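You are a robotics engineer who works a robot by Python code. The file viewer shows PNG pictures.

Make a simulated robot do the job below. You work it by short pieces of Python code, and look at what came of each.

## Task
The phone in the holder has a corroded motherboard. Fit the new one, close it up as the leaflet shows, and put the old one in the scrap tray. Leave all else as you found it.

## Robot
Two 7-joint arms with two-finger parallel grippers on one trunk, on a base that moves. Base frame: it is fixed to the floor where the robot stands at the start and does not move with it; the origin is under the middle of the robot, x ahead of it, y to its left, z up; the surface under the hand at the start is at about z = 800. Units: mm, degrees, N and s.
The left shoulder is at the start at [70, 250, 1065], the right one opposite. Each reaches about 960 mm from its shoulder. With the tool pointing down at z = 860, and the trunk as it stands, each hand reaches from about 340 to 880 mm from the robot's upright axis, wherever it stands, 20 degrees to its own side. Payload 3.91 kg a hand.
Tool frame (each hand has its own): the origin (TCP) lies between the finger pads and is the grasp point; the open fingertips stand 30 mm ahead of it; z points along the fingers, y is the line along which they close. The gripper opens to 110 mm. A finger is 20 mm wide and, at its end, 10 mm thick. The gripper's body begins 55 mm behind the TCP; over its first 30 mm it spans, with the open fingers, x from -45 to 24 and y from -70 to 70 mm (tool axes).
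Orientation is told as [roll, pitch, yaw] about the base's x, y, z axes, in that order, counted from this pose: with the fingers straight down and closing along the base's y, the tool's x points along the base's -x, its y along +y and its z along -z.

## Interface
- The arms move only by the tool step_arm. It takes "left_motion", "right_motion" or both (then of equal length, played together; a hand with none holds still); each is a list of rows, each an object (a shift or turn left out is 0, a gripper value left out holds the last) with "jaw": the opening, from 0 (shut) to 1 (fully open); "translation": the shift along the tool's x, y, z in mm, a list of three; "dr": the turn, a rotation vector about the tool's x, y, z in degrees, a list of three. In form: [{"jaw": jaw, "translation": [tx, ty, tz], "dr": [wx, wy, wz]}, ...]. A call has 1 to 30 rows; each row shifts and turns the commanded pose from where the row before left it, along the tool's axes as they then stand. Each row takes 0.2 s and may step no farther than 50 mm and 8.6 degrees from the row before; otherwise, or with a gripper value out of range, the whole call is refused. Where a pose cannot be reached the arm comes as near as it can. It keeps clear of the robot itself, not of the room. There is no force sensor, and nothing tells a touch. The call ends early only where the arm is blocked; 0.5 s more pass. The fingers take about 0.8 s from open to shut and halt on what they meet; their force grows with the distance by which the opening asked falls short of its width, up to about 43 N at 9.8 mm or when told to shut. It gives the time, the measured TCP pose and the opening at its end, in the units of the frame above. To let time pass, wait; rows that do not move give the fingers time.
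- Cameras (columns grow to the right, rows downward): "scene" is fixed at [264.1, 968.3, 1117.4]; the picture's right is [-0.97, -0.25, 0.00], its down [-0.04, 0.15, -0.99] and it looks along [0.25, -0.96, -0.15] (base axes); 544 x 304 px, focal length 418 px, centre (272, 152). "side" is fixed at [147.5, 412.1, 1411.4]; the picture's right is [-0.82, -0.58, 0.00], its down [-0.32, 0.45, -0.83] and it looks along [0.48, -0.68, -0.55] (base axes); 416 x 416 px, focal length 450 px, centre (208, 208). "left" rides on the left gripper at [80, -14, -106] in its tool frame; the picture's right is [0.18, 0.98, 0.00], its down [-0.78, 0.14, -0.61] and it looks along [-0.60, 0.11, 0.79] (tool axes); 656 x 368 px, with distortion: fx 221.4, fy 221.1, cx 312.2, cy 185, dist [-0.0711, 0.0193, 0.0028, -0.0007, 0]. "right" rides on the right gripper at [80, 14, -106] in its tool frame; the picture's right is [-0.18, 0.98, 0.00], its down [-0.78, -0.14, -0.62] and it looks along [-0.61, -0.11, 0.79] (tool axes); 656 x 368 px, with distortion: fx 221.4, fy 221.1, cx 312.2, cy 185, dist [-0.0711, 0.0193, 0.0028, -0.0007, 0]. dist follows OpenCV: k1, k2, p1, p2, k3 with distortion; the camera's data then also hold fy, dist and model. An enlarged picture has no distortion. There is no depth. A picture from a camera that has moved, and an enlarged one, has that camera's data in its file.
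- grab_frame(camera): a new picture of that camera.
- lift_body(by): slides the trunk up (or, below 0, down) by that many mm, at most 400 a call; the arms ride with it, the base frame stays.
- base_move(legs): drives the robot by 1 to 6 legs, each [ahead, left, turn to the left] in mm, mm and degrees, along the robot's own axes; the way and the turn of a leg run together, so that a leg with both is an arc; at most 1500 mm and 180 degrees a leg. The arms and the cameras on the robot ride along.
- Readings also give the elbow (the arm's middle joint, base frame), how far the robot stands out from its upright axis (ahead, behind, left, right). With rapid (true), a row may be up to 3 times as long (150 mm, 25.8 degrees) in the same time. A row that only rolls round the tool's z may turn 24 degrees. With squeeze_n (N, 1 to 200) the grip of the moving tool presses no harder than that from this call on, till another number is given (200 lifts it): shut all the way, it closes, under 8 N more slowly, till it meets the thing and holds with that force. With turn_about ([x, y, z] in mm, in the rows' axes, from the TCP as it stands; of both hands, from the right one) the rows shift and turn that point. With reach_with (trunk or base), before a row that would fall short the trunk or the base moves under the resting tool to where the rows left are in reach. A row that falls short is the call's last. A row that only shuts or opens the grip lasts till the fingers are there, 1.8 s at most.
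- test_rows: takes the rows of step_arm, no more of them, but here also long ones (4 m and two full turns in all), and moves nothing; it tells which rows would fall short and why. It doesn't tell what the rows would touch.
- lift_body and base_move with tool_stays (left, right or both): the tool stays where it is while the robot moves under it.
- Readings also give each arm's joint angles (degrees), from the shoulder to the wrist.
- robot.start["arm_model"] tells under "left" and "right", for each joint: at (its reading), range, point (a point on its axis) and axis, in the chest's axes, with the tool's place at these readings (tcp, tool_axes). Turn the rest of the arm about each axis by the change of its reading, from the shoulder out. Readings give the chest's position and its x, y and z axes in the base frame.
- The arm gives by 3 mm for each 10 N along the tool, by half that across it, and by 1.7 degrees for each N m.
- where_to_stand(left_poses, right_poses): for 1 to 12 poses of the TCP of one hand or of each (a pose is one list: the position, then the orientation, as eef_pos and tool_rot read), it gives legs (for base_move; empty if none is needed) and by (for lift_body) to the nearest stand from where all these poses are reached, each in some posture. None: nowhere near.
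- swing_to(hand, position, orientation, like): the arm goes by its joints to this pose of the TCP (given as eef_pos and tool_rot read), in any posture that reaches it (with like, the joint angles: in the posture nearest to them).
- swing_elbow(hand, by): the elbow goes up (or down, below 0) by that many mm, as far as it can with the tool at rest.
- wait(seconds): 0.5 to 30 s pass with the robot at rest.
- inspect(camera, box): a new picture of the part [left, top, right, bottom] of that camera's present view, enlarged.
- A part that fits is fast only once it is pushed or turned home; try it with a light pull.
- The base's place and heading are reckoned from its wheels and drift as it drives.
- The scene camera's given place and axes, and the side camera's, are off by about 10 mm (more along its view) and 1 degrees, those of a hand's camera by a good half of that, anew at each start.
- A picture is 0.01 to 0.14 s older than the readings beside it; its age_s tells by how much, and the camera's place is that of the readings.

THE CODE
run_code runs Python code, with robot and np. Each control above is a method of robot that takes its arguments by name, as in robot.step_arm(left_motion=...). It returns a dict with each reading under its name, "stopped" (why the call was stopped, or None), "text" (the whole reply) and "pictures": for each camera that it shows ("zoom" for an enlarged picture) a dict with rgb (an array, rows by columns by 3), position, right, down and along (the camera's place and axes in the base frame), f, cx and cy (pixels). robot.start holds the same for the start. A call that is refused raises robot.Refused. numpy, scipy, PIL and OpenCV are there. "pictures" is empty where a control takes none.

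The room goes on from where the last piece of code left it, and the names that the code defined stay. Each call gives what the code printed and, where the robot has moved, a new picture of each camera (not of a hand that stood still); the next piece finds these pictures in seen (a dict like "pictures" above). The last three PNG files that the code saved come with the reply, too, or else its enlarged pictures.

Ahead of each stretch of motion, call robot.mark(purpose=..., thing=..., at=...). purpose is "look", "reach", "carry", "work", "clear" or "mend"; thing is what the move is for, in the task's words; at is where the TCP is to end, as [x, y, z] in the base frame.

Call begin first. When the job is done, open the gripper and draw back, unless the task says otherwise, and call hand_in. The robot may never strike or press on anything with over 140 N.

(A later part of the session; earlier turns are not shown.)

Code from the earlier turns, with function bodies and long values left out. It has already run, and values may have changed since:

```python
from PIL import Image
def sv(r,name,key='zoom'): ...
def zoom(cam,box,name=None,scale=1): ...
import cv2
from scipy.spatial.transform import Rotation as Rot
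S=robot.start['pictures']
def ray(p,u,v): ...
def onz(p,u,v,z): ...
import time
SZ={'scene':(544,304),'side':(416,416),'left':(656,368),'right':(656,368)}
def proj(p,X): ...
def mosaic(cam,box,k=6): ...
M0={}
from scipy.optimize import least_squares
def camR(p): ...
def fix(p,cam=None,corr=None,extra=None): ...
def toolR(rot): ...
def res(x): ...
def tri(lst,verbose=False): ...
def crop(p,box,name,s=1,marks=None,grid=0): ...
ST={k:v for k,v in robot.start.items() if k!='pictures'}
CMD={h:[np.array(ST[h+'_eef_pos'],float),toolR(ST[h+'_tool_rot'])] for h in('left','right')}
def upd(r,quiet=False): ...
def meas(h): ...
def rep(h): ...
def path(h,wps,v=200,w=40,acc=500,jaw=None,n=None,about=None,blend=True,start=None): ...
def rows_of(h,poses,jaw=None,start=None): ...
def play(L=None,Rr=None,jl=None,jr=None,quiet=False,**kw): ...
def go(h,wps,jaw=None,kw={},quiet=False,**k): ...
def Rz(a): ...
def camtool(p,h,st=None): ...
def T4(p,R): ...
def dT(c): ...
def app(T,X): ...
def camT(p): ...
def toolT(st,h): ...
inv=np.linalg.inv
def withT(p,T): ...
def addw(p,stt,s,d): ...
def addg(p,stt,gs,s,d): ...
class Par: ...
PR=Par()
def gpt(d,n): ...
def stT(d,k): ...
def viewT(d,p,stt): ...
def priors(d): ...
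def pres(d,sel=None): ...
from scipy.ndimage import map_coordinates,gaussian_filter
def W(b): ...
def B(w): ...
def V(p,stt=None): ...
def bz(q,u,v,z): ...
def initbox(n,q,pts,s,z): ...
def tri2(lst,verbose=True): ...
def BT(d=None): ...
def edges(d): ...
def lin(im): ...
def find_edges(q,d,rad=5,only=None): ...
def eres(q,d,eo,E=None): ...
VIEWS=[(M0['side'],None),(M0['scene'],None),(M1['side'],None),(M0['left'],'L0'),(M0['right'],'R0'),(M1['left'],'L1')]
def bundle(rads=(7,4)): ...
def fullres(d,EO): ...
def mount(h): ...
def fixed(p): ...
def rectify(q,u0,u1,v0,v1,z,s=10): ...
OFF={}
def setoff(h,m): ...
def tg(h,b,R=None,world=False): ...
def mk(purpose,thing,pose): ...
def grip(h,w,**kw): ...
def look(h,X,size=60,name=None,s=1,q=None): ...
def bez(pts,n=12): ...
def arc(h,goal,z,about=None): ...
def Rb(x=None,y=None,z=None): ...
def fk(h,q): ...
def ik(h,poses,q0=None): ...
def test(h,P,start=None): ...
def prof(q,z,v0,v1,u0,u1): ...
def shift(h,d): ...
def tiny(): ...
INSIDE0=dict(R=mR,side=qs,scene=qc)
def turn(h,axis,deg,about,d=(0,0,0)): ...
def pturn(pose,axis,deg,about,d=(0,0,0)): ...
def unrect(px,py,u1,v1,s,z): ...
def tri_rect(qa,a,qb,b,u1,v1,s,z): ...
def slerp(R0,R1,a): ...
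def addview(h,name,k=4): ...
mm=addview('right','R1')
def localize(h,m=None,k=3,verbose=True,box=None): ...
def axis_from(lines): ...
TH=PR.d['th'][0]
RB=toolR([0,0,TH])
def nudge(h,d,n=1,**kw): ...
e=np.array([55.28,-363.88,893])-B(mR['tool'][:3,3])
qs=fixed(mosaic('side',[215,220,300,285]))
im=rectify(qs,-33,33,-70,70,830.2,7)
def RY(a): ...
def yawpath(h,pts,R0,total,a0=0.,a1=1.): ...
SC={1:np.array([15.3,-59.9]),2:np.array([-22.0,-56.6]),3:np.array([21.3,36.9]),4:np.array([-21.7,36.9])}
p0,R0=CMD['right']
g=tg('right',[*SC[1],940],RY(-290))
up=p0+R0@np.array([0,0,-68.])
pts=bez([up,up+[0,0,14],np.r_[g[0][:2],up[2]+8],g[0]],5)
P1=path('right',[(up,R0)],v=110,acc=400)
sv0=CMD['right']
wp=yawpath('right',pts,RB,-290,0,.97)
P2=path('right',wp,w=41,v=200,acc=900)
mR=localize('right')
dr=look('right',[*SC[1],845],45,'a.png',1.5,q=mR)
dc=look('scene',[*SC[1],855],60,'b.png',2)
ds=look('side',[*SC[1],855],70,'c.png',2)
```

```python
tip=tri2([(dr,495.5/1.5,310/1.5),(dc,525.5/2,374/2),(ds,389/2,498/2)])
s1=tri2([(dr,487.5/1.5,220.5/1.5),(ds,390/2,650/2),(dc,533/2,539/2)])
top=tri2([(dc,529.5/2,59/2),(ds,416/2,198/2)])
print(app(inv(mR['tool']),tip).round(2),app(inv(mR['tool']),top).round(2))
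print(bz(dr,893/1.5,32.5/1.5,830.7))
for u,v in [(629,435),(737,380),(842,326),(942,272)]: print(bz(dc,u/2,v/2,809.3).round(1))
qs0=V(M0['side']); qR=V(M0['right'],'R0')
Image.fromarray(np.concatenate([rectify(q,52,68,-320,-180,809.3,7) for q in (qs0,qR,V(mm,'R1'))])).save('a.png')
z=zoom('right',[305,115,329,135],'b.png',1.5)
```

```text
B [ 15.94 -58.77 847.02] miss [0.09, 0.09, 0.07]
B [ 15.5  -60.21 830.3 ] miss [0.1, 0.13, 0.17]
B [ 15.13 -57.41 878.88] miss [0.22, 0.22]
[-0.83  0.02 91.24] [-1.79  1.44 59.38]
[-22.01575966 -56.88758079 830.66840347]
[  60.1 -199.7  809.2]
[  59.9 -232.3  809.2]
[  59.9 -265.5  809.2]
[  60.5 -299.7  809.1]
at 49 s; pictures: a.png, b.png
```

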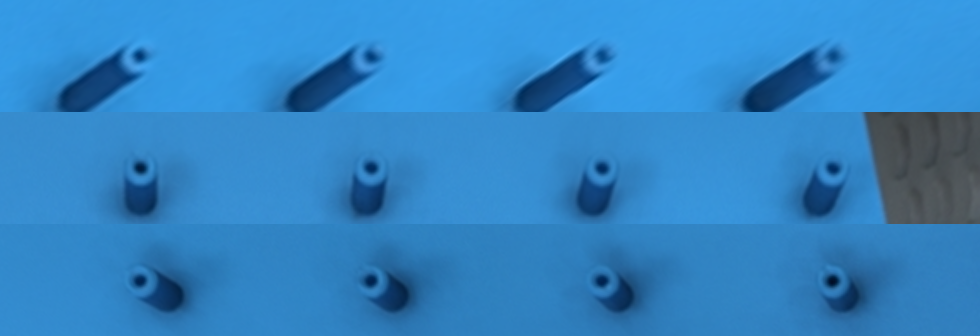

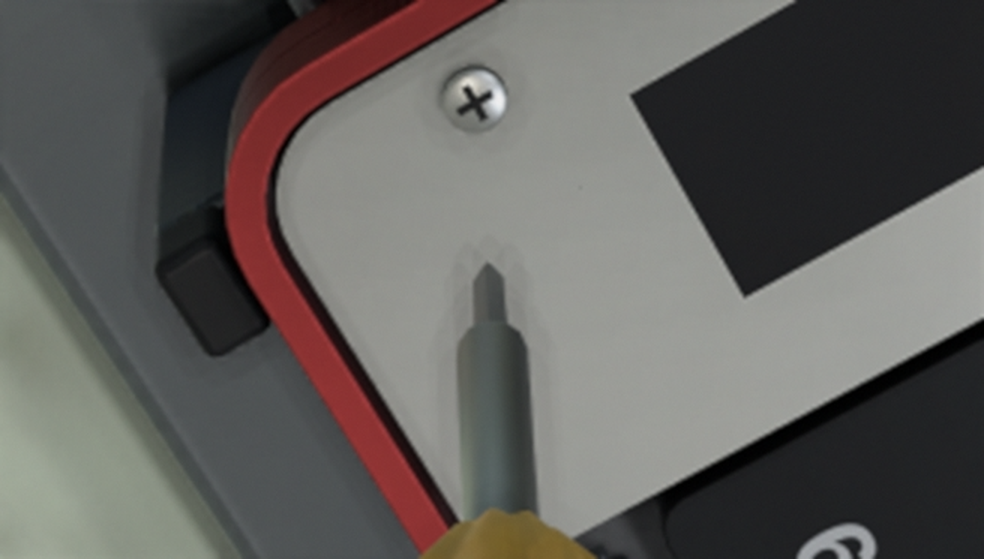

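```python
TU0,TU1,TV0,TV1,TS=-130,330,-520,420,2
def tabletex(q,z):
    sc=q['f']/250/TS
    im=q['rgb'] if sc<1.2 else cv2.GaussianBlur(q['rgb'],(0,0),.4*sc)
    us=TU1-(np.arange((TU1-TU0)*TS)+.5)/TS; vs=TV1-(np.arange((TV1-TV0)*TS)+.5)/TS
    U,Vv=np.meshgrid(us,vs,indexing='ij'); X=W(np.stack([U,Vv,np.full_like(U,z)],-1)); d=X-q['position']; dep=d@q['along']
    uv=proj(q,X).astype(np.float32)-.5; uv[dep<20]=-99
    r=cv2.remap(im,uv[...,0],uv[...,1],cv2.INTER_LINEAR).astype(np.float32)
    R_,G_,B_=r[...,0],r[...,1],r[...,2]
    m=(G_>95)&(G_>=R_+2)&(G_>B_+4)&(R_>.8*G_)&(B_>.75*G_)&(G_<252)
    m=cv2.morphologyEx(m.astype(np.uint8),cv2.MORPH_CLOSE,np.ones((5,5),np.uint8)); m=cv2.erode(m,np.ones((25,25),np.uint8)).astype(np.float32)
    g=np.log(G_+R_+1); gb=lambda a,s:cv2.GaussianBlur(a,(0,0),s)
    hp=gb(g*m,1.5)/(gb(m,1.5)+1e-4)-gb(g*m,7)/(gb(m,7)+1e-4)
    res=q['f']*np.abs(d[...,2])/np.linalg.norm(d,axis=-1)/np.maximum(dep,1)
    return hp*m,m,res
def match(a,ma,b,mb,hw=24,step=32,maxn=999):
    "shift of b against a, patch by patch (pixels)"
    out=[]; ok=cv2.blur(ma*mb,(2*hw,2*hw)); gy,gx=np.gradient(a)
    for i in range(hw+8,a.shape[0]-hw-8,step):
        for j in range(hw+8,a.shape[1]-hw-8,step):
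            if ok[i,j]<.9: continue
            sl_=np.s_[i-hw:i+hw,j-hw:j+hw]; A=a[sl_]
            if A.std()<.004: continue
            cc=cv2.matchTemplate(b[i-hw-7:i+hw+7,j-hw-7:j+hw+7],A,cv2.TM_CCOEFF_NORMED); y,x=np.unravel_index(cc.argmax(),cc.shape)
            if cc.max()<.85 or min(x,y)==0 or max(x,y)==14: continue
            w=(ma*mb)[sl_].ravel(); s=np.array([x-7.,y-7.])
            for it in range(3):
                Bp=cv2.getRectSubPix(b,(2*hw,2*hw),(j-.5+s[0],i-.5+s[1]))
                J=np.stack([gx[sl_].ravel(),gy[sl_].ravel(),-A.ravel(),np.ones(A.size)],1)*w[:,None]
                c=np.linalg.lstsq(J,-(Bp.ravel())*w,rcond=None)[0]; s+=c[:2]/max(c[2],.3)
            out.append((i,j,s[0],s[1],cc.max()))
    return np.array(out).reshape(-1,5)
for z in(798.5,799.15,800):
    TX=[tabletex(V(p,s_),z) for p,s_ in [VIEWS[0],VIEWS[3],VIEWS[4]]]
    for a,b in[(0,1),(1,2),(0,2)]:
        o=match(TX[a][0],TX[a][1],TX[b][0],TX[b][1]); print(z,a,b,len(o),(np.median(o[:,2:4],0)/TS).round(2),(o[:,2:4].std(0)/TS).round(2))
Image.fromarray(np.clip(128+TX[1][0]*1500,0,255).astype(np.uint8)[::2,::2]).save('a.png')
```

```text
798.5 0 1 89 [-0.15  0.06] [0.13 0.15]
798.5 1 2 12 [-0.11 -0.03] [0.15 0.2 ]
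798.5 0 2 46 [-0.05 -0.06] [0.21 0.17]
799.15 0 1 89 [ 0.03 -0.14] [0.15 0.16]
799.15 1 2 13 [0.64 0.08] [0.15 0.2 ]
799.15 0 2 45 [ 0.93 -0.26] [0.28 0.21]
800 0 1 92 [ 0.28 -0.34] [0.2 0.2]
800 1 2 15 [1.7  0.23] [0.14 0.2 ]
800 0 2 43 [ 2.24 -0.57] [0.41 0.27]
at 49 s; pictures: a.png
```

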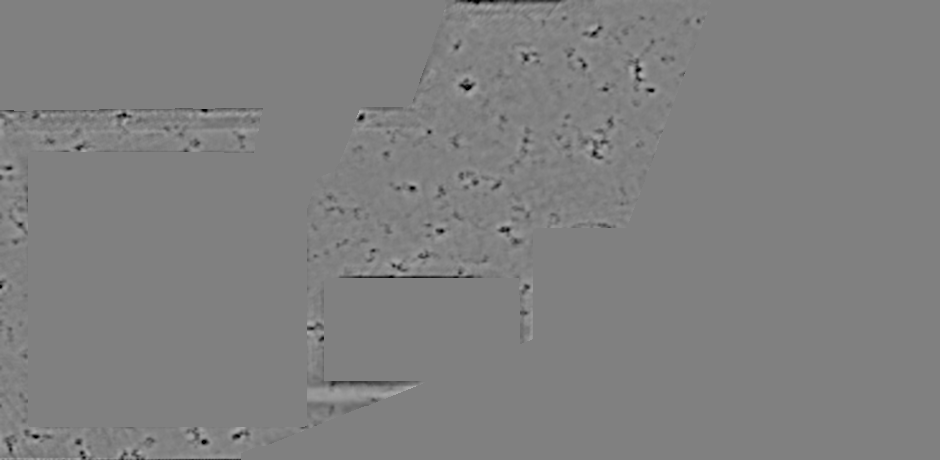

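```python
ZT=798.6
sfull=fixed(mosaic('side',[120,130,400,400]))
TX=[tabletex(q,ZT) for q in [V(p,s_) for p,s_ in VIEWS if p['cam']!='scene']+[sfull]]
wsum=sum(m*np.minimum(r,3)**2 for h_,m,r in TX); TREF=(sum(h_*m*np.minimum(r,3)**2 for h_,m,r in TX)/(wsum+1e-6)).astype(np.float32); TMASK=(wsum>0).astype(np.float32)
us=TU1-(np.arange(TMASK.shape[0])+.5)/TS; vs=TV1-(np.arange(TMASK.shape[1])+.5)/TS
TMASK[np.ix_(us>185,vs>60)]=0; TMASK[us>315]=0; TMASK[us<-122]=0; TMASK[np.ix_(np.abs(us)<56,np.abs(vs)<100)]=0
def localize(h,m=None,k=3,verbose=True,box=None,tex=True):
    m=m or mosaic(h,box or [0,0,656,368],k); nom=m.get('nom',camT(m))
    T0=nom@dT(PR.d[h]); c=np.zeros(6); E=edges(PR.d); Xt=np.zeros((0,3)); ut=np.zeros((0,2)); wt=np.zeros(0)
    def f(c):
        q=withT(m,T0@dT(c)); 
        return np.r_[eres(q,PR.d,eo,E)/.15,((onzs(q,ut)-Xt)[:,:2]*wt[:,None]).ravel(),c[:3]/1.,c[3:]/.12]
    for it,rad in enumerate((11,6,3)):
        q=withT(m,T0@dT(c)); eo=find_edges(q,PR.d,rad)
        if tex and it>0:
            hp,mk_,res=tabletex(q,ZT); o=match(TREF,TMASK,hp.astype(np.float32),mk_)
            if len(o):
                bb=lambda i,j:W(np.stack([TU1-i/TS,TV1-j/TS,np.full(len(i),ZT)],1))
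                Xt=bb(o[:,0],o[:,1]); ut=proj(q,bb(o[:,0]+o[:,3],o[:,1]+o[:,2])); wt=np.full(len(o),1/.2)
        sol=least_squares(f,c,loss='soft_l1' if it==0 else 'cauchy'); c=sol.x
    Tc=T0@dT(c); Tt=Tc@inv(mount(h)); m=withT(m,Tc); m['tool']=Tt; m['nom']=nom
    cov=np.linalg.inv(sol.jac.T@sol.jac); m['sd']=np.sqrt(np.diag(cov))[:3].max()
    if verbose:
        print(h,'loc n',len(eo),len(ut),'med',np.median(np.abs(eres(m,PR.d,eo))).round(2) if eo else None,np.median(np.abs((onzs(m,ut)-Xt)[:,:2])).round(2) if len(ut) else None,'sd',m['sd'].round(2),'B',B(Tt[:3,3]).round(2),'-cmd',(Rz(-TH)@(Tt[:3,3]-CMD[h][0])).round(2),(Rz(-TH)@Rot.from_matrix(Tt[:3,:3]@CMD[h][1].T).as_rotvec(degrees=True)).round(2))
    return m
def onzs(q,uv,z=None):
    if len(uv)==0: return np.zeros((0,3))
    d=q['along']+np.outer((uv[:,0]-q['cx'])/q['f'],q['right'])+np.outer((uv[:,1]-q['cy'])/q['f'],q['down'])
    T=inv(BT()); o=app(T,q['position']); db=d@T[:3,:3].T
    return q['position']+d*(((z or ZT)-o[2])/db[:,2])[:,None]
t=time.time(); mR=localize('right'); print(time.time()-t); setoff('right',mR); dr=withT(dr,camT(mR))
tip=tri2([(dr,495.5/1.5,310/1.5),(dc,525.5/2,374/2),(ds,389/2,498/2)])
s1=tri2([(dr,487.5/1.5,220.5/1.5),(ds,390/2,650/2),(dc,533/2,539/2)])
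print(app(inv(mR['tool']),tip).round(2)); tiny()
```

```text
right loc n 7 121 med 0.06 0.07 sd 0.1 B [ 15.2  -59.94 938.43] -cmd [ 0.32  1.35 -0.44] [ 0.16 -0.02  0.07]
16.107816219329834
B [ 15.77 -58.7  847.04] miss [0.17, 0.07, 0.1]
B [ 15.37 -60.14 830.33] miss [0.1, 0.19, 0.14]
[-1.06 -0.18 91.39]
at 49 s; pictures: t.png
```

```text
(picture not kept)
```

```python
TIP=np.array([-1.06,-.18,91.39])
def tipof(m,t=None): return B(app(m['tool'],TIP if t is None else t))
def tgp(h,b,R,t):
    "command pose that puts the tool point t on the bench point b"
    return tg(h,W(b)-R@np.array(t,float),R,world=True)
SC[1]=np.array([15.37,-60.14]); ZH=830.6
g=tgp('right',[*SC[1],ZH+2.2],RY(-290),TIP)
mk('reach','first screw',g)
go('right',[g],v=25,acc=60)
mR=localize('right'); print(tipof(mR).round(2))
def zz(h,X,q=None,size=14,out=400):
    "small sharp crop round a bench point; returns picture with matching intrinsics"
    p=look(h,X,10,None,q=q) if False else None
    cur=withT(dict(S[h]),camT(q) if q is not None else camT(S[h])@dT(PR.d[h])); Xw=W(X); uv=proj(cur,Xw); Wd,Hd=SZ[h]
    dist=(Xw-cur['position'])@cur['along']; k=min(6,Hd/(size*1.3*cur['f']/dist)); hw,hh=Wd/2/k,Hd/2/k
    uv=np.clip(uv,[hw,hh],[Wd-hw,Hd-hh]); p=zoom(h,[round(uv[0]-hw),round(uv[1]-hh),round(uv[0]+hw),round(uv[1]+hh)]); p=withT(p,camT(cur))
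    c=proj(p,Xw); s=out/(size*p['f']/dist); M=np.array([[s,0,out/2-s*c[0]+.5*s-.5],[0,s,out/2-s*c[1]+.5*s-.5]])
    o=dict(p); o.update(rgb=cv2.warpAffine(p['rgb'],M,(out,out),flags=cv2.INTER_CUBIC),f=p['f']*s,cx=out/2+s*(p['cx']-c[0]),cy=out/2+s*(p['cy']-c[1]),cam=h); return o
def show(ps,name='a.png',gain=1.):
    Image.fromarray(np.clip(np.concatenate([p['rgb'] if isinstance(p,dict) else p for p in ps],1)*gain,0,255).astype(np.uint8)).save(name)
X=[*SC[1],ZH+1]; Z=[zz('right',X,mR),zz('side',X),zz('scene',X)]; show(Z)
```

```text
right t 50.2 pos [ 493.6 -317.7  924.9] rot [-0.1, -0.3, 58.7] w 12.8 err [-0.5  0.   0.2] [ 0.36 -0.29  0.2 ] q [-31.1, 138.3, 20.5, 118.8, -59.6, 55.8, 163.0]
right loc n 7 115 med 0.07 0.07 sd 0.09 B [ 14.5  -62.64 925.01] -cmd [-0.01 -0.17  0.39] [ 0.35 -0.1   0.19]
[ 15.17 -61.34 833.63]
at 50 s; pictures: scene, right, side, a.png
```

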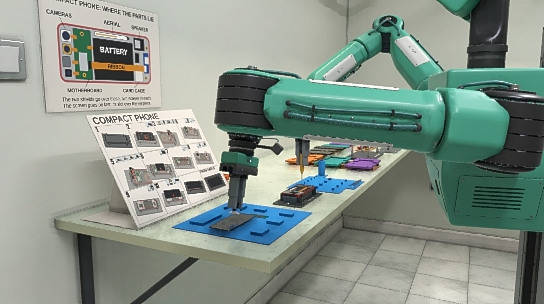

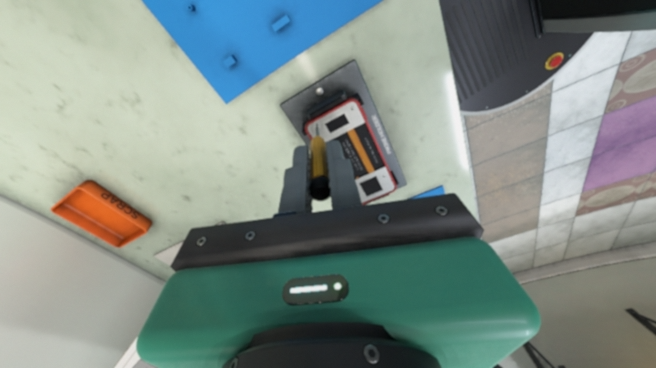

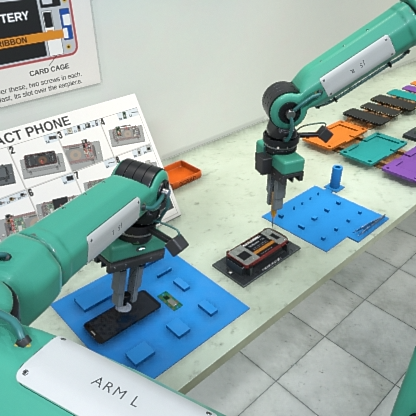

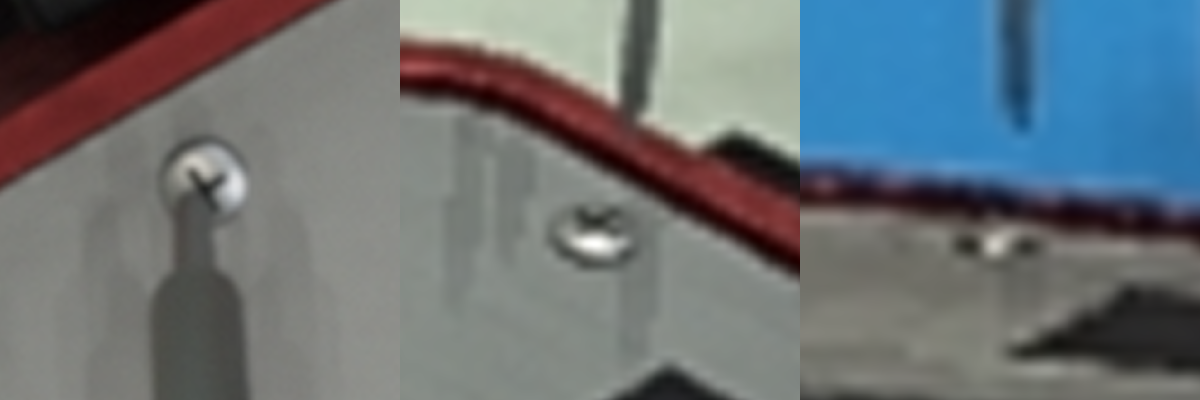

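```python
ML={}
def servo(h,b,t,tol=(.25,.25,.5),n=5,m=None,gain=1.,verbose=True):
    for i in range(n+1):
        if m is None or i>0: m=localize(h,verbose=False)
        e=np.array(b,float)-B(app(m['tool'],t))
        if verbose: print(' servo',h,'err',e.round(2),'sd',m['sd'].round(2))
        if (np.abs(e)<=tol).all() or i==n: break
        nudge(h,e*gain)
    setoff(h,m); ML[h]=m
    return m
mR=servo('right',[*SC[1],ZH+1.5],TIP,m=mR)
X=[*SC[1],ZH+1]; Z=[zz('right',X,mR),zz('side',X),zz('scene',X)]; show(Z)
```

```text
servo right err [ 0.2   1.2  -1.53] sd 0.09
 servo right err [ 0.29  0.3  -0.16] sd 0.1
 servo right err [0.41 0.41 0.05] sd 0.09
 servo right err [-0.24  0.31  0.26] sd 0.09
 servo right err [-0.57 -0.83  0.5 ] sd 0.09
 servo right err [-0.2   0.42 -0.28] sd 0.09
at 53 s; pictures: scene, side, a.png
```

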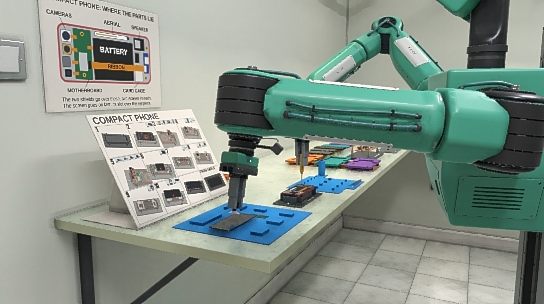

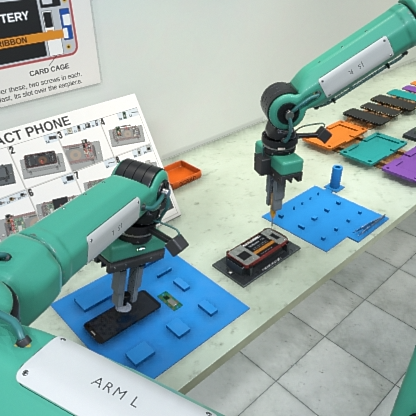

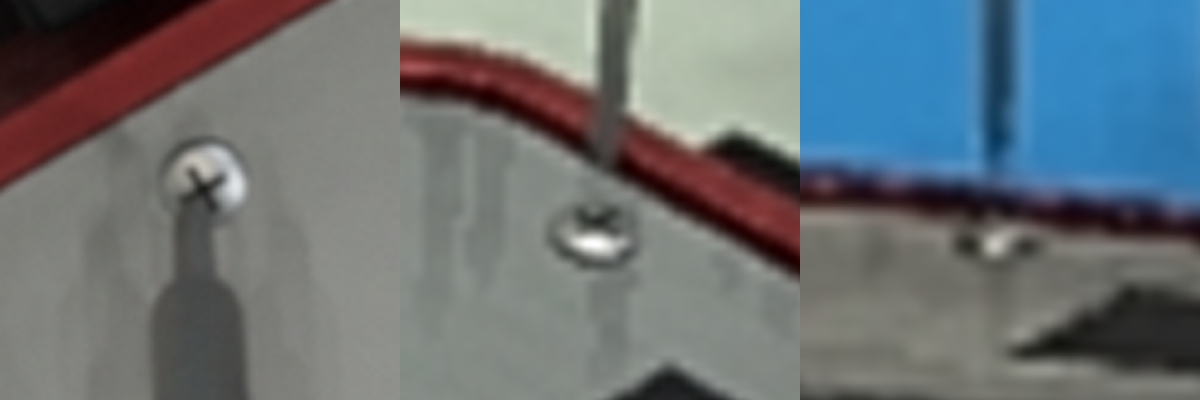

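```python
mk('work','first screw',shift('right',[0,0,-4]))
nudge('right',[-.15,.3,-4.0])
mR=localize('right'); print(tipof(mR).round(2))
X=[*SC[1],ZH+1]; Z=[zz('right',X,mR),zz('side',X),zz('scene',X)]; show(Z)
```

```text
right loc n 7 111 med 0.06 0.06 sd 0.09 B [ 15.1  -60.61 921.34] -cmd [0.64 0.17 1.59] [-0.1   0.19 -0.14]
[ 15.31 -60.04 829.95]
at 53 s; pictures: scene, side, a.png
```

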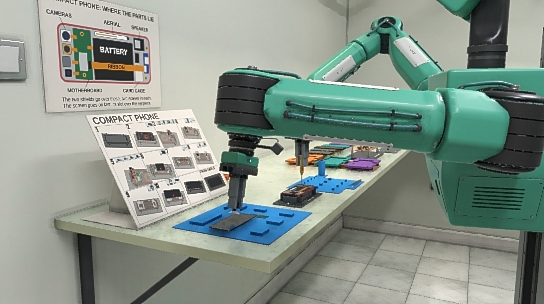

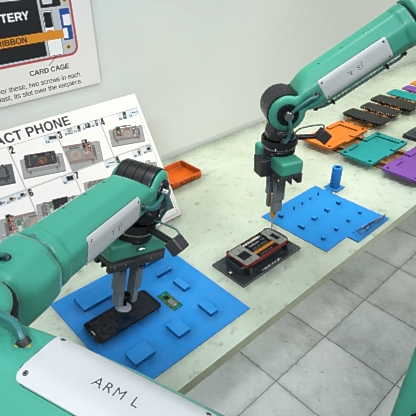

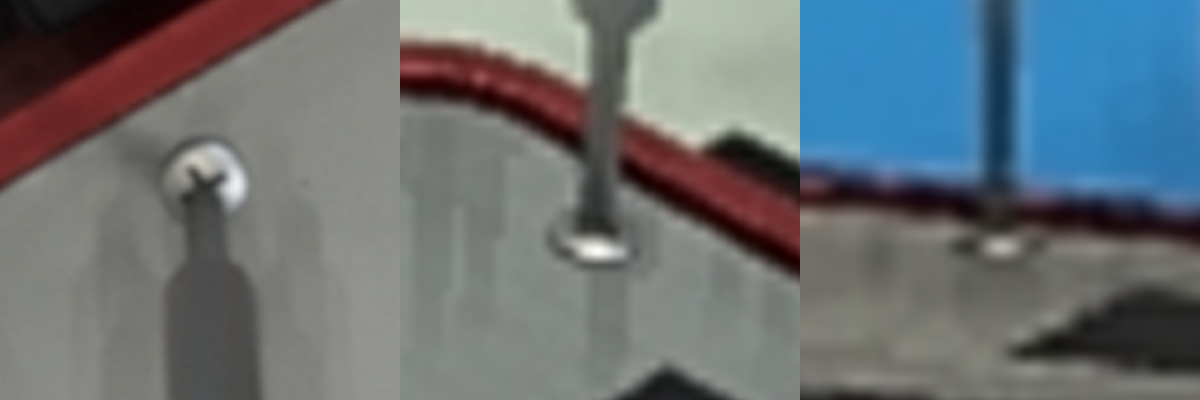

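```python
def roll(h,deg,t,dz=0.,step=23.5,lat=(0,0),pre=None,post=None):
    "deg>0: counter-clockwise from above, about the tool point t"
    n=int(np.ceil(abs(deg)/step)); p0,R0=pre[-1] if pre else CMD[h]; t=np.array(t,float); c=p0+R0@t; P=list(pre or [])
    for i in range(1,n+1):
        R=R0@Rz(-deg*i/n); P.append((c+Rz(TH)@np.r_[lat[0],lat[1],dz]*i/n-R@t,R))
    return P
nudge_pre=[shift('right',[0,0,-.8])]
try:
    play(Rr=roll('right',115,TIP,pre=nudge_pre))
except robot.Refused as e: print('refused',e)
mR=localize('right'); print(tipof(mR).round(2))
X=[*SC[1],ZH+1]; Z=[zz('right',X,mR),zz('side',X),zz('scene',X)]; show(Z)
```

```text
right t 54.7 pos [ 494.7 -315.1  921.4] rot [0.4, -0.3, 173.5] w 12.8 err [-1.4  0.5  2.4] [-0.21  0.29  0.  ] q [-40.8, 128.1, 35.7, 118.3, -69.6, 67.9, 54.9]
right loc n 31 34 med 0.08 0.16 sd 0.06 B [ 16.58 -59.33 921.31] -cmd [0.51 0.6  2.36] [-0.24  0.16 -0.02]
[ 15.23 -59.83 829.92]
at 55 s; pictures: scene, right, side, a.png
```

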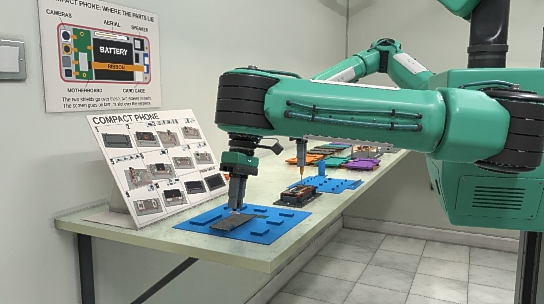

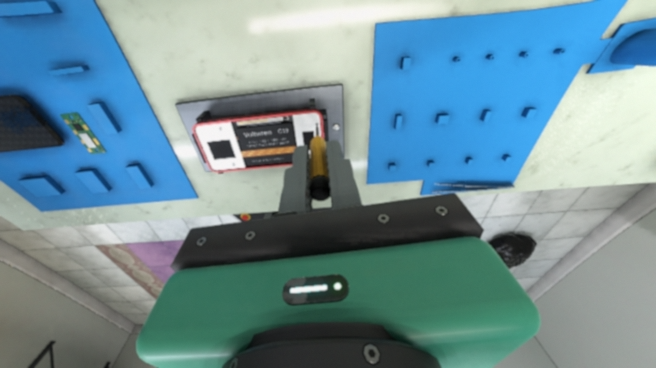

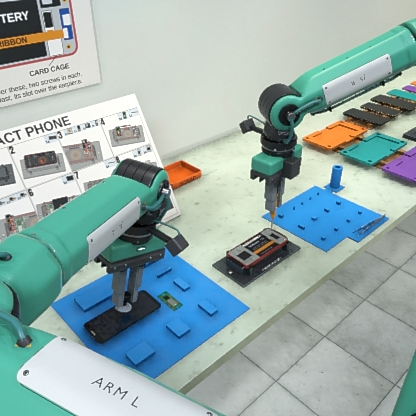

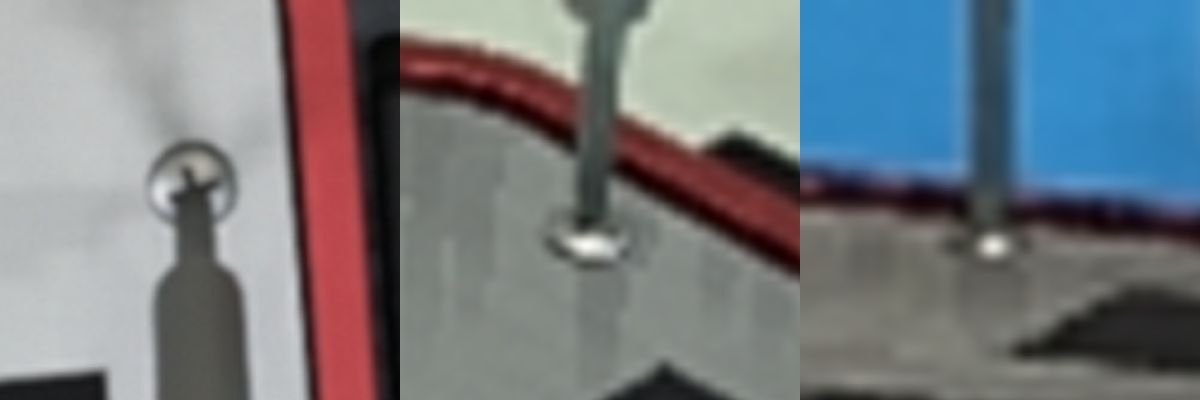

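```python
play(Rr=roll('right',215,TIP))
mR=localize('right'); print(tipof(mR).round(2)); print([l for l in ST['text'].split('\n') if 'allow' in l])
X=[*SC[1],ZH+1]; Z=[zz('right',X,mR),zz('side',X),zz('scene',X)]; show(Z)
```

```text
right t 57.2 pos [ 492.7 -314.8  921.2] rot [-0.4, 0.0, 28.2] w 12.8 err [-1.4  0.8  2.2] [-0.2  -0.24 -0.3 ] q [-50.4, 121.6, 49.5, 118.9, -75.7, 76.2, -156.6]
right loc n 10 121 med 0.03 0.07 sd 0.05 B [ 14.3  -60.14 921.59] -cmd [0.23 0.24 2.63] [-0.15 -0.16 -0.24]
[ 15.47 -60.04 830.2 ]
["right joints allow a turn about the tool's z of: [340.0, -10.0]"]
at 57 s; pictures: scene, right, side, a.png
```

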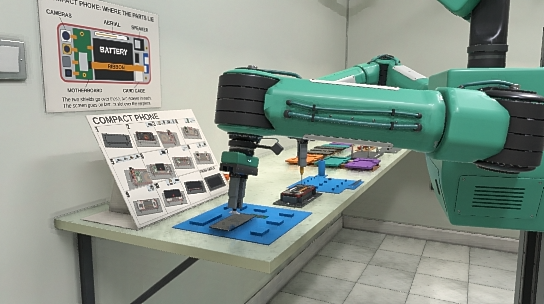

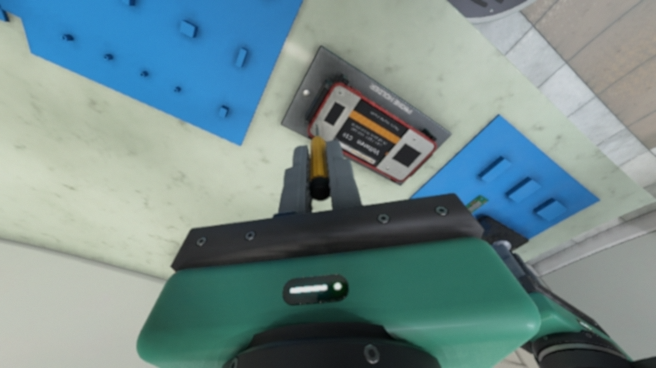

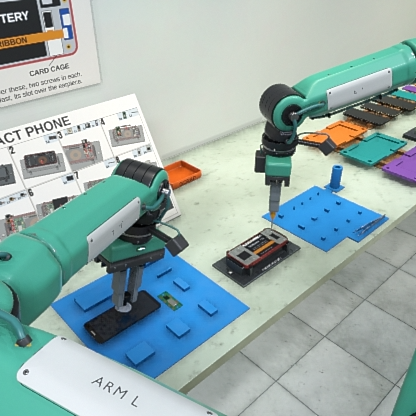

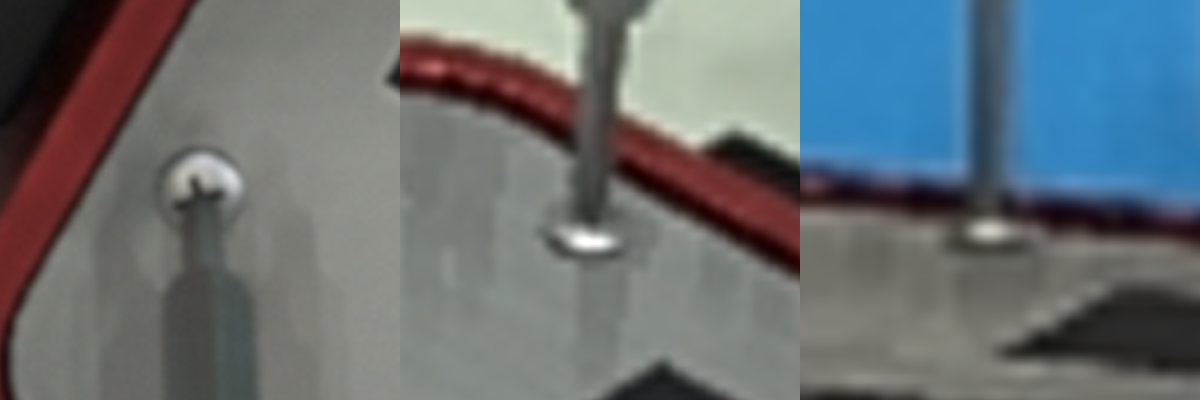

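```python
mSeat=mR
lift=[shift('right',[0,0,5.8])]
play(Rr=roll('right',-335,TIP,pre=lift*2))
mR=localize('right'); print(tipof(mR).round(2))
FR=dict(a=29.7,b=66.2,w=2.0,z=831.5)
def PT(ph): return BT()@T4([ph[0],ph[1],0],Rz(ph[2]))
def fedges(F):
    E={}
    for n,off,sg in(('o',0,1),('i',F['w'],-1)):
        a,b,z=F['a']-off,F['b']-off,F['z']; ea,eb=F['a']-10,F['b']-14
        E[n+'n']=([-a,-eb,z],[-a,eb,z],[-sg,0,0]); E[n+'f']=([a,-eb,z],[a,eb,z],[sg,0,0])
        E[n+'r']=([-ea,-b,z],[ea,-b,z],[0,-sg,0]); E[n+'l']=([-ea,b,z],[ea,b,z],[0,sg,0])
    return E
def ffind(q,ph,F,radmm=1.0):
    im=q['rgb'].astype(np.float32); red=gaussian_filter(im[...,0]-.5*(im[...,1]+im[...,2]),.7); T=PT(ph); cp=app(inv(T),q['position']); out=[]; H_,W_=red.shape
    for n,(a,b,nr) in fedges(F).items():
        a,b,nr=map(lambda x:np.array(x,float),(a,b,nr))
        if nr@(cp-a)>-3: continue
        ts=np.linspace(0,1,30); X=a+np.outer(ts,b-a); ss=np.arange(-radmm,radmm+.01,.04); got=[]
        if ((app(T,X)-q['position'])@q['along']<20).any(): continue
        for x in X:
            uv=proj(q,app(T,x+ss[:,None]*nr))
            if uv.min()<3 or uv[:,0].max()>W_-3 or uv[:,1].max()>H_-3: continue
            c=map_coordinates(red,[uv[:,1]-.5,uv[:,0]-.5],order=1); hi=c.max()
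            if hi<28 or c[-3:].mean()>.2*hi: continue
            k=np.nonzero(c>.5*hi)[0][-1]
            if k>len(c)-5: continue
            f=(c[k]-.5*hi)/(c[k]-c[k+1]); got.append(uv[k]+f*(uv[k+1]-uv[k]))
        if len(got)>=4: out.append((n,np.array(got)))
    return out
def fres(q,ph,F,eo):
    E=fedges(F); out=[]
    for n,uv in eo:
        X=app(inv(PT(ph)),onzs(q,uv,F['z'])); a,b,nr=E[n]; out.append((X-a)@np.array(nr,float))
    return np.concatenate(out) if out else np.zeros(0)
def phonepose(q,ph0=(0,0,0),verbose=True):
    ph=np.array(ph0,float)
    for rad in(1.4,.8):
        eo=ffind(q,ph,FR,rad); ph=least_squares(lambda p:np.r_[fres(q,p,FR,eo)/.05,(p-ph0)/[.3,.3,.3]],ph,loss='cauchy').x
    if verbose: print(' phone',ph.round(2),[(n,len(u),np.median(fres(q,ph,FR,[(n,u)])).round(2)) for n,u in eo])
    return ph
qs=fixed(mosaic('side',[215,220,300,285])); 
vs_=[mR,qs]; 
for q in vs_+[mSeat]: phonepose(q)
X=[*SC[1],ZH+1]; Z=[zz('right',X,mR),zz('side',X),zz('scene',X)]; show(Z)
```

```text
right t 61.0 pos [ 492.9 -316.3  926. ] rot [0.2, 0.1, 53.4] w 12.8 err [-1.4 -0.3  1.2] [ 0.19  0.17 -0.1 ] q [-32.2, 137.0, 22.6, 118.6, -60.8, 57.9, 169.3]
right loc n 7 123 med 0.05 0.06 sd 0.08 B [ 13.96 -61.17 925.11] -cmd [-0.43 -0.44  0.36] [ 0.04  0.33 -0.02]
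[ 14.02 -60.43 833.72]
 phone [-0.    0.02  0.07] [('ol', 30, np.float64(-0.0)), ('ir', 30, np.float64(0.0))]
 phone [-0.78  0.72 -0.01] [('of', 30, np.float64(-0.03)), ('or', 29, np.float64(-0.07)), ('in', 30, np.float64(0.14)), ('il', 30, np.float64(0.03))]
 phone [-0.12 -0.14  0.22] [('of', 21, np.float64(-0.04)), ('ol', 30, np.float64(0.0)), ('in', 30, np.float64(0.04))]
at 61 s; pictures: scene, right, side, a.png
```

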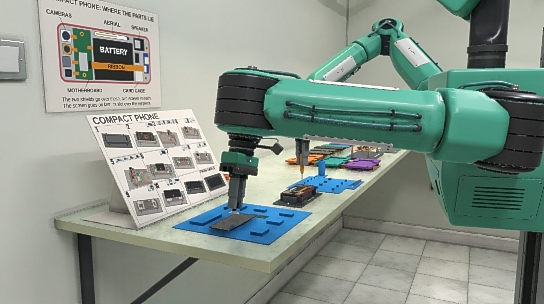

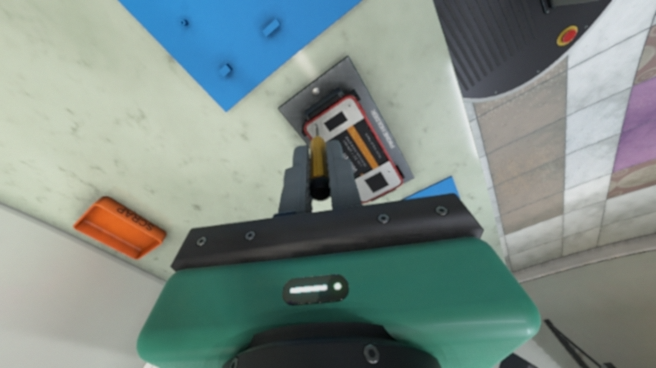

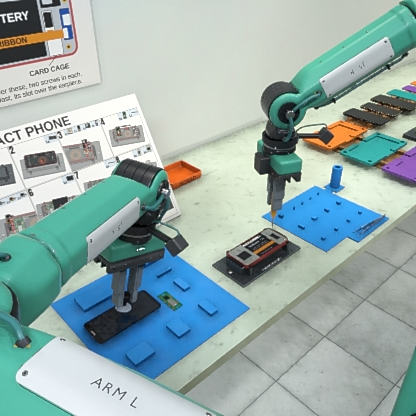

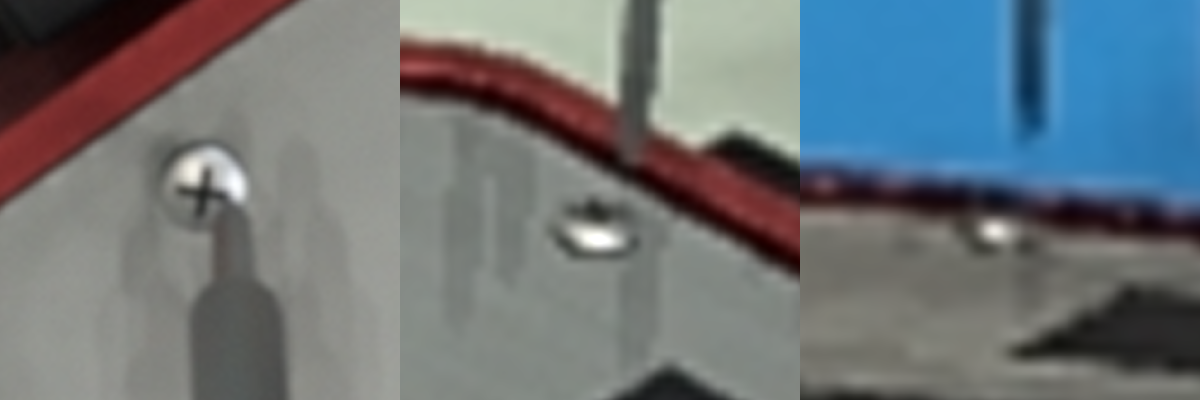

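```python
pairs=[(mR,0),(qs,0),(localize('right',INSIDE0['R'],verbose=False) if 'nom' in INSIDE0['R'] else INSIDE0['R'],1),(INSIDE0['side'],1)]
FR['z']=830.9; phs=np.zeros((2,3))
for it in range(3):
    eos=[ffind(q,phs[i],FR,1.2) for q,i in pairs]
    def f(x):
        F=dict(a=x[0],b=x[1],w=x[2],z=x[3]); return np.concatenate([fres(q,x[4+3*i:7+3*i],F,eo)/.05 for (q,i),eo in zip(pairs,eos)])
    s=least_squares(f,np.r_[FR['a'],FR['b'],FR['w'],FR['z'],phs.ravel()],loss='cauchy'); FR=dict(zip('abwz',s.x[:4])); phs=s.x[4:].reshape(2,3)
print(FR,phs.round(2))
for q,i in pairs: phonepose(q,phs[i])
def phone(verbose=False):
    global PH
    q=fixed(mosaic('side',[226,222,292,276],5.5)); PH=phonepose(q,PH,verbose); return PH
PH=phs[0]; phone(True)
def Pw(x): return B(app(PT(PH),x))
def toP(b): return app(inv(PT(PH)),W(b))
s=tri2([(Z[0],203,192),(Z[1],196,212)]); print(toP(B(s)).round(2))
Image.fromarray(rectify(mR,-32,32,-68,-30,830.5,15)).save('a.png')
```

```text
{'a': np.float64(29.770439674573968), 'b': np.float64(66.30268301177951), 'w': np.float64(2.2747410727567314), 'z': np.float64(830.6435589202358)} [[-0.22  0.12 -0.  ]
 [-0.37  0.37  0.03]]
 phone [-0.22  0.13  0.05] [('ol', 4, np.float64(0.08)), ('ir', 30, np.float64(-0.0))]
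 phone [-0.18  0.07 -0.01] [('of', 29, np.float64(0.0)), ('or', 29, np.float64(0.03)), ('in', 30, np.float64(-0.0)), ('il', 30, np.float64(-0.03))]
 phone [-0.36  0.39  0.03] [('on', 30, np.float64(0.01)), ('of', 30, np.float64(0.0)), ('ol', 30, np.float64(0.0))]
 phone [-0.39  0.33 -0.03] [('of', 29, np.float64(-0.01)), ('or', 28, np.float64(-0.06)), ('in', 24, np.float64(0.06)), ('il', 30, np.float64(0.02))]
 phone [-0.22  0.08 -0.01] [('of', 29, np.float64(-0.0)), ('or', 20, np.float64(0.12)), ('in', 30, np.float64(0.06)), ('il', 30, np.float64(-0.01))]
B [ 15.33 -60.08 831.07] miss [0.11, 0.11]
[ 15.56 -60.16 831.07]
at 61 s; pictures: a.png
```

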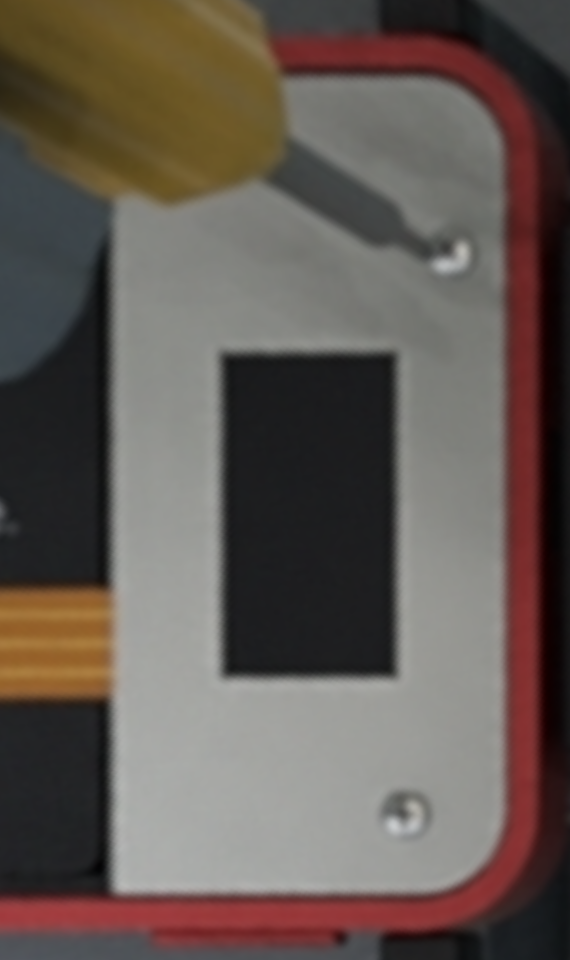

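```python
SP={1:np.array([15.55,-60.2]),2:np.array([-21.8,-57.0]),3:np.array([21.7,36.5]),4:np.array([-21.3,36.5])}
def j7(): return ST['right_joint angles'][6]
def engage(xy,zseat,m,press=2.2,tries=4,tol=.5):
    "m: present fix, tip clear above the head"
    for k in range(tries):
        e=np.r_[xy,zseat+1.7]-tipof(m)
        if np.hypot(*e[:2])>2.0 or abs(e[2])>4:
            nudge('right',e+[0,0,.5]); m=localize('right',verbose=False); e=np.r_[xy,zseat+1.7]-tipof(m)
        play(Rr=[shift('right',e),shift('right',e+[0,0,-1.7-press])],quiet=True)
        m=localize('right',verbose=False); t=tipof(m); d=t-np.r_[xy,zseat]
        print('  engage',d.round(2),'push',round(float((m['tool'][:3,3]-CMD['right'][0])[2]),1))
        if np.hypot(*d[:2])<tol and d[2]<.3: return m,True
        if k==tries-1: break
        nudge('right',[0,0,press+2.2]); m=localize('right',verbose=False)
    return m,False
def views(X,m,size=14): return [zz('right',X,m,size),zz('side',X,None,size),zz('scene',X,None,size)]
xy=Pw([*SP[1],830])[:2]; zs=830.2
mR,ok=engage(xy,zs,mR)
Z1=views([*xy,ZH+1],mR)
if ok:
    play(Rr=roll('right',335,TIP,dz=.3)); mR=localize('right'); print(tipof(mR).round(2))
    Z=views([*xy,ZH+1],mR); show([Z1[0]]+Z)
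else: show(Z1)
```

```text
engage [-0.02 -0.06 -0.26] push 2.3
right t 65.3 pos [ 495.  -315.2  921.9] rot [-0.2, 0.4, 28.3] w 12.8 err [-0.4  0.4  2.5] [-0.21  0.21 -0.2 ] q [-48.9, 122.7, 47.6, 118.4, -74.4, 75.5, -157.2]
right loc n 10 119 med 0.04 0.08 sd 0.05 B [ 15.15 -59.93 921.89] -cmd [-0.22  0.15  2.55] [-0.26  0.29 -0.18]
[ 15.59 -60.01 830.49]
at 65 s; pictures: scene, right, side, a.png
```

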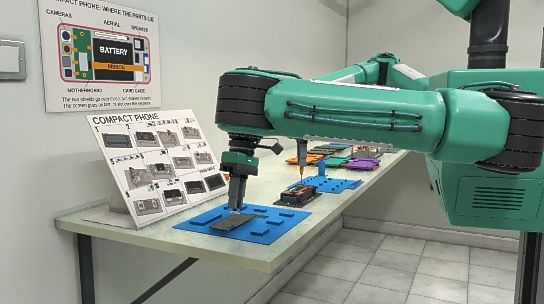

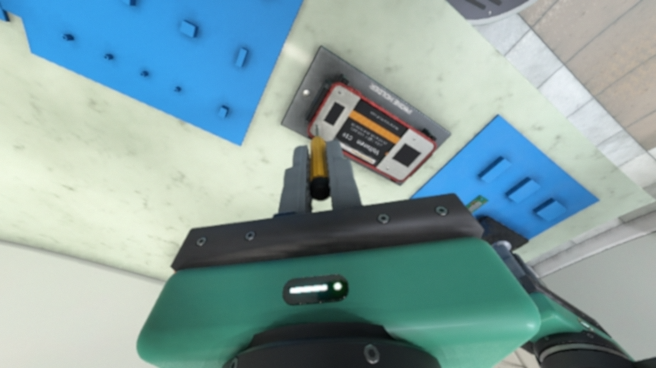

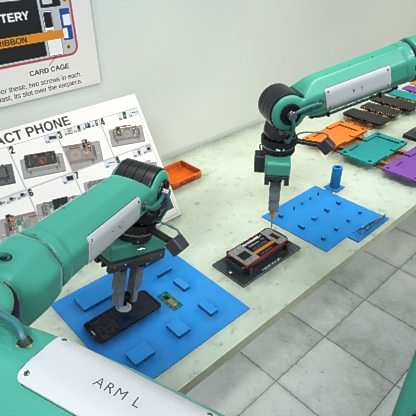

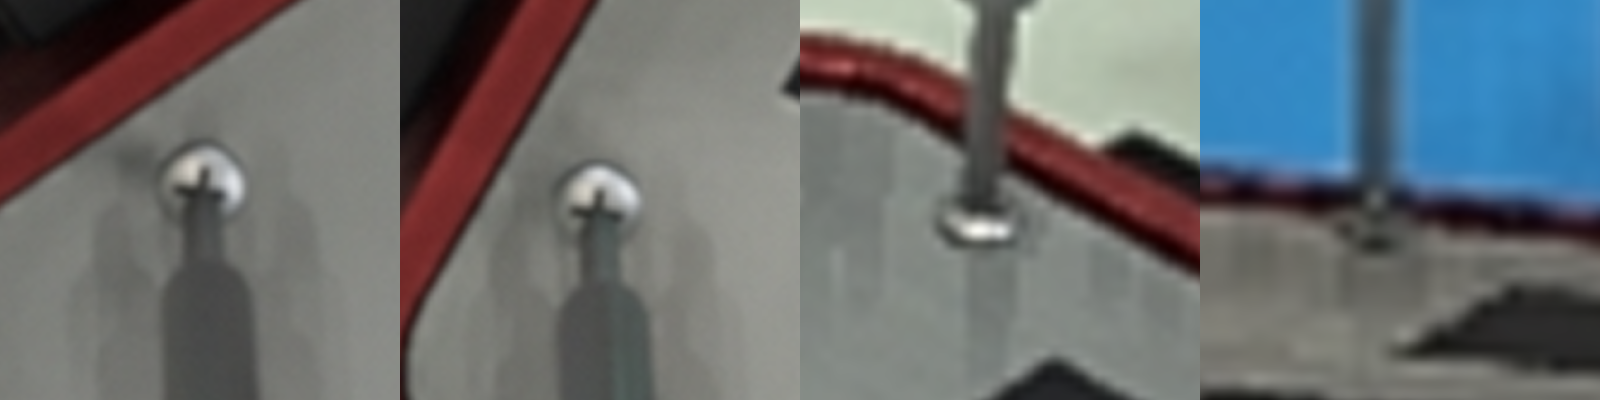

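```python
def glint(X):
    z=zz('side',X,None,10,200); g=z['rgb'].astype(float).mean(2); yy,xx=np.mgrid[:200,:200]; r=np.hypot((xx-100)/20,(yy-100)/20/.7)
    return g[r<1.3].max()-np.median(g[(r>2)&(r<3)]),z
def lift_wind(deg,up=3.6,m=None):
    push=(m['tool'][:3,3]-CMD['right'][0])[2]
    l=shift('right',[0,0,push+up])
    play(Rr=roll('right',deg,TIP,pre=[l,l]),quiet=True)
    return localize('right',verbose=False)
def unscrew_loop(i,m,nmax):
    "starts seated at the end of a stroke"
    strip=[]
    for k in range(nmax):
        zs=tipof(m)[2]; m=lift_wind(-335,m=m); phone(); xy=Pw([*SP[i],830])[:2]
        gl,z=glint([*xy,zs+.2]); strip.append(cv2.resize(z['rgb'],(200,200))); print('seat',zs.round(2),'glint',round(gl),'phone',PH.round(2),'tip',tipof(m).round(1),'j7',j7())
        if gl<45: return m,'gone',strip
        m,ok=engage(xy,zs,m)
        if not ok: return m,'noseat',strip
        play(Rr=roll('right',335,TIP,dz=.3),quiet=True); m=localize('right',verbose=False); d=tipof(m)-np.r_[xy,zs]; print('  after',d.round(2),'j7',j7())
        if np.hypot(*d[:2])>.7: return m,'slipped',strip
    return m,'more',strip
mR,why,strip=unscrew_loop(1,mR,3); print(why)
show(strip,'b.png'); show(views([*xy,ZH+2],mR))
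```

```text
seat 830.49 glint 123 phone [0.11 0.   0.25] tip [ 15.5 -58.8 834.2] j7 167.6
  engage [-0.21 -0.29 -0.28] push 2.0
  after [-0.39 -0.04  0.42] j7 -156.9
seat 830.91 glint 124 phone [0.09 0.   0.23] tip [ 15.9 -60.6 835. ] j7 166.7
  engage [-0.56  0.38  0.36] push 3.1
  engage [ 1.3   1.   -2.45] push -1.2
  engage [-0.09  0.23  0.48] push 1.8
  engage [0.46 0.49 0.41] push 2.9
noseat
at 83 s; pictures: scene, right, side, b.png, a.png
```

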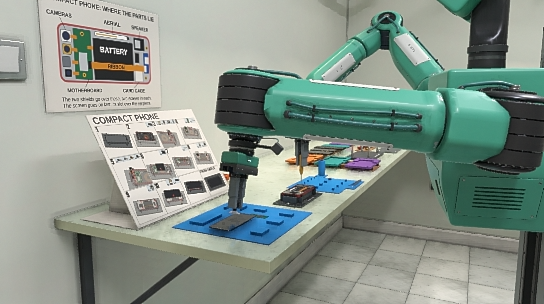

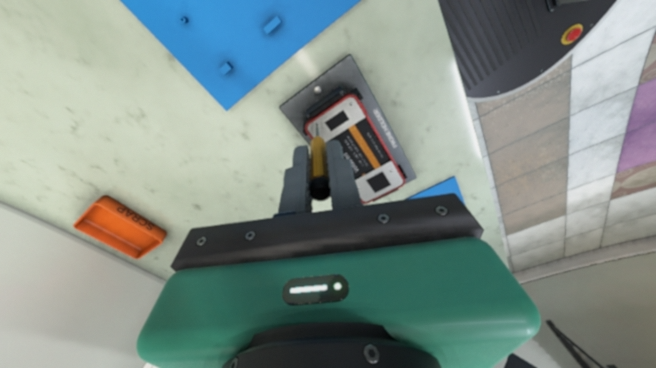

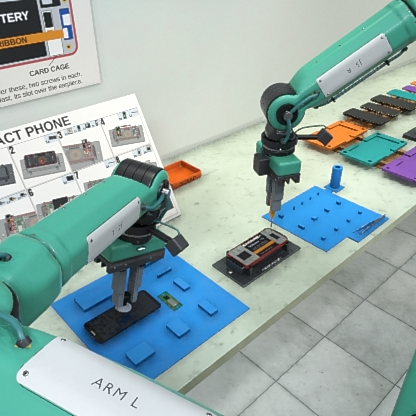

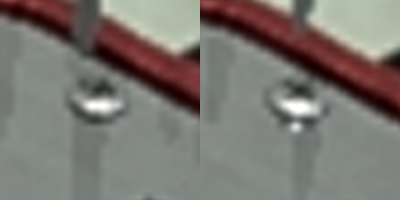

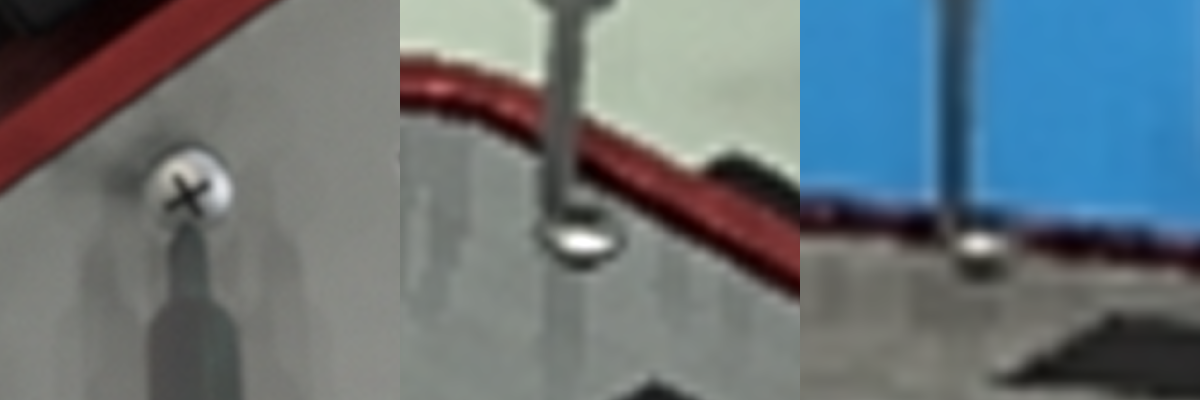

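```python
mk('mend','first screw',shift('right',[0,0,6]))
nudge('right',[0,0,5.5]); mR=localize('right'); print(tipof(mR).round(2)); phone(True)
X=[*xy,ZH+3]; Z=views(X,mR)
for z in Z:
    u=proj(z,app(mR['tool'],TIP)); print(u.round(1),proj(z,W([*Pw([*SP[1],830])[:2],831.6])).round(1))
show(Z)
```

```text
right loc n 7 119 med 0.07 0.07 sd 0.09 B [ 15.82 -60.56 924.81] -cmd [-0.47  0.67 -0.5 ] [ 0.    0.14 -0.05]
[ 16.18 -59.88 833.42]
 phone [0.11 0.   0.25] [('of', 29, np.float64(-0.01)), ('or', 18, np.float64(0.11)), ('in', 30, np.float64(0.05)), ('il', 30, np.float64(-0.01))]
[183.7 217.2] [184.7 187.3]
[176.2 196.5] [182.9 238.9]
[174.5 204. ] [183.5 254.2]
at 84 s; pictures: scene, side, a.png
```

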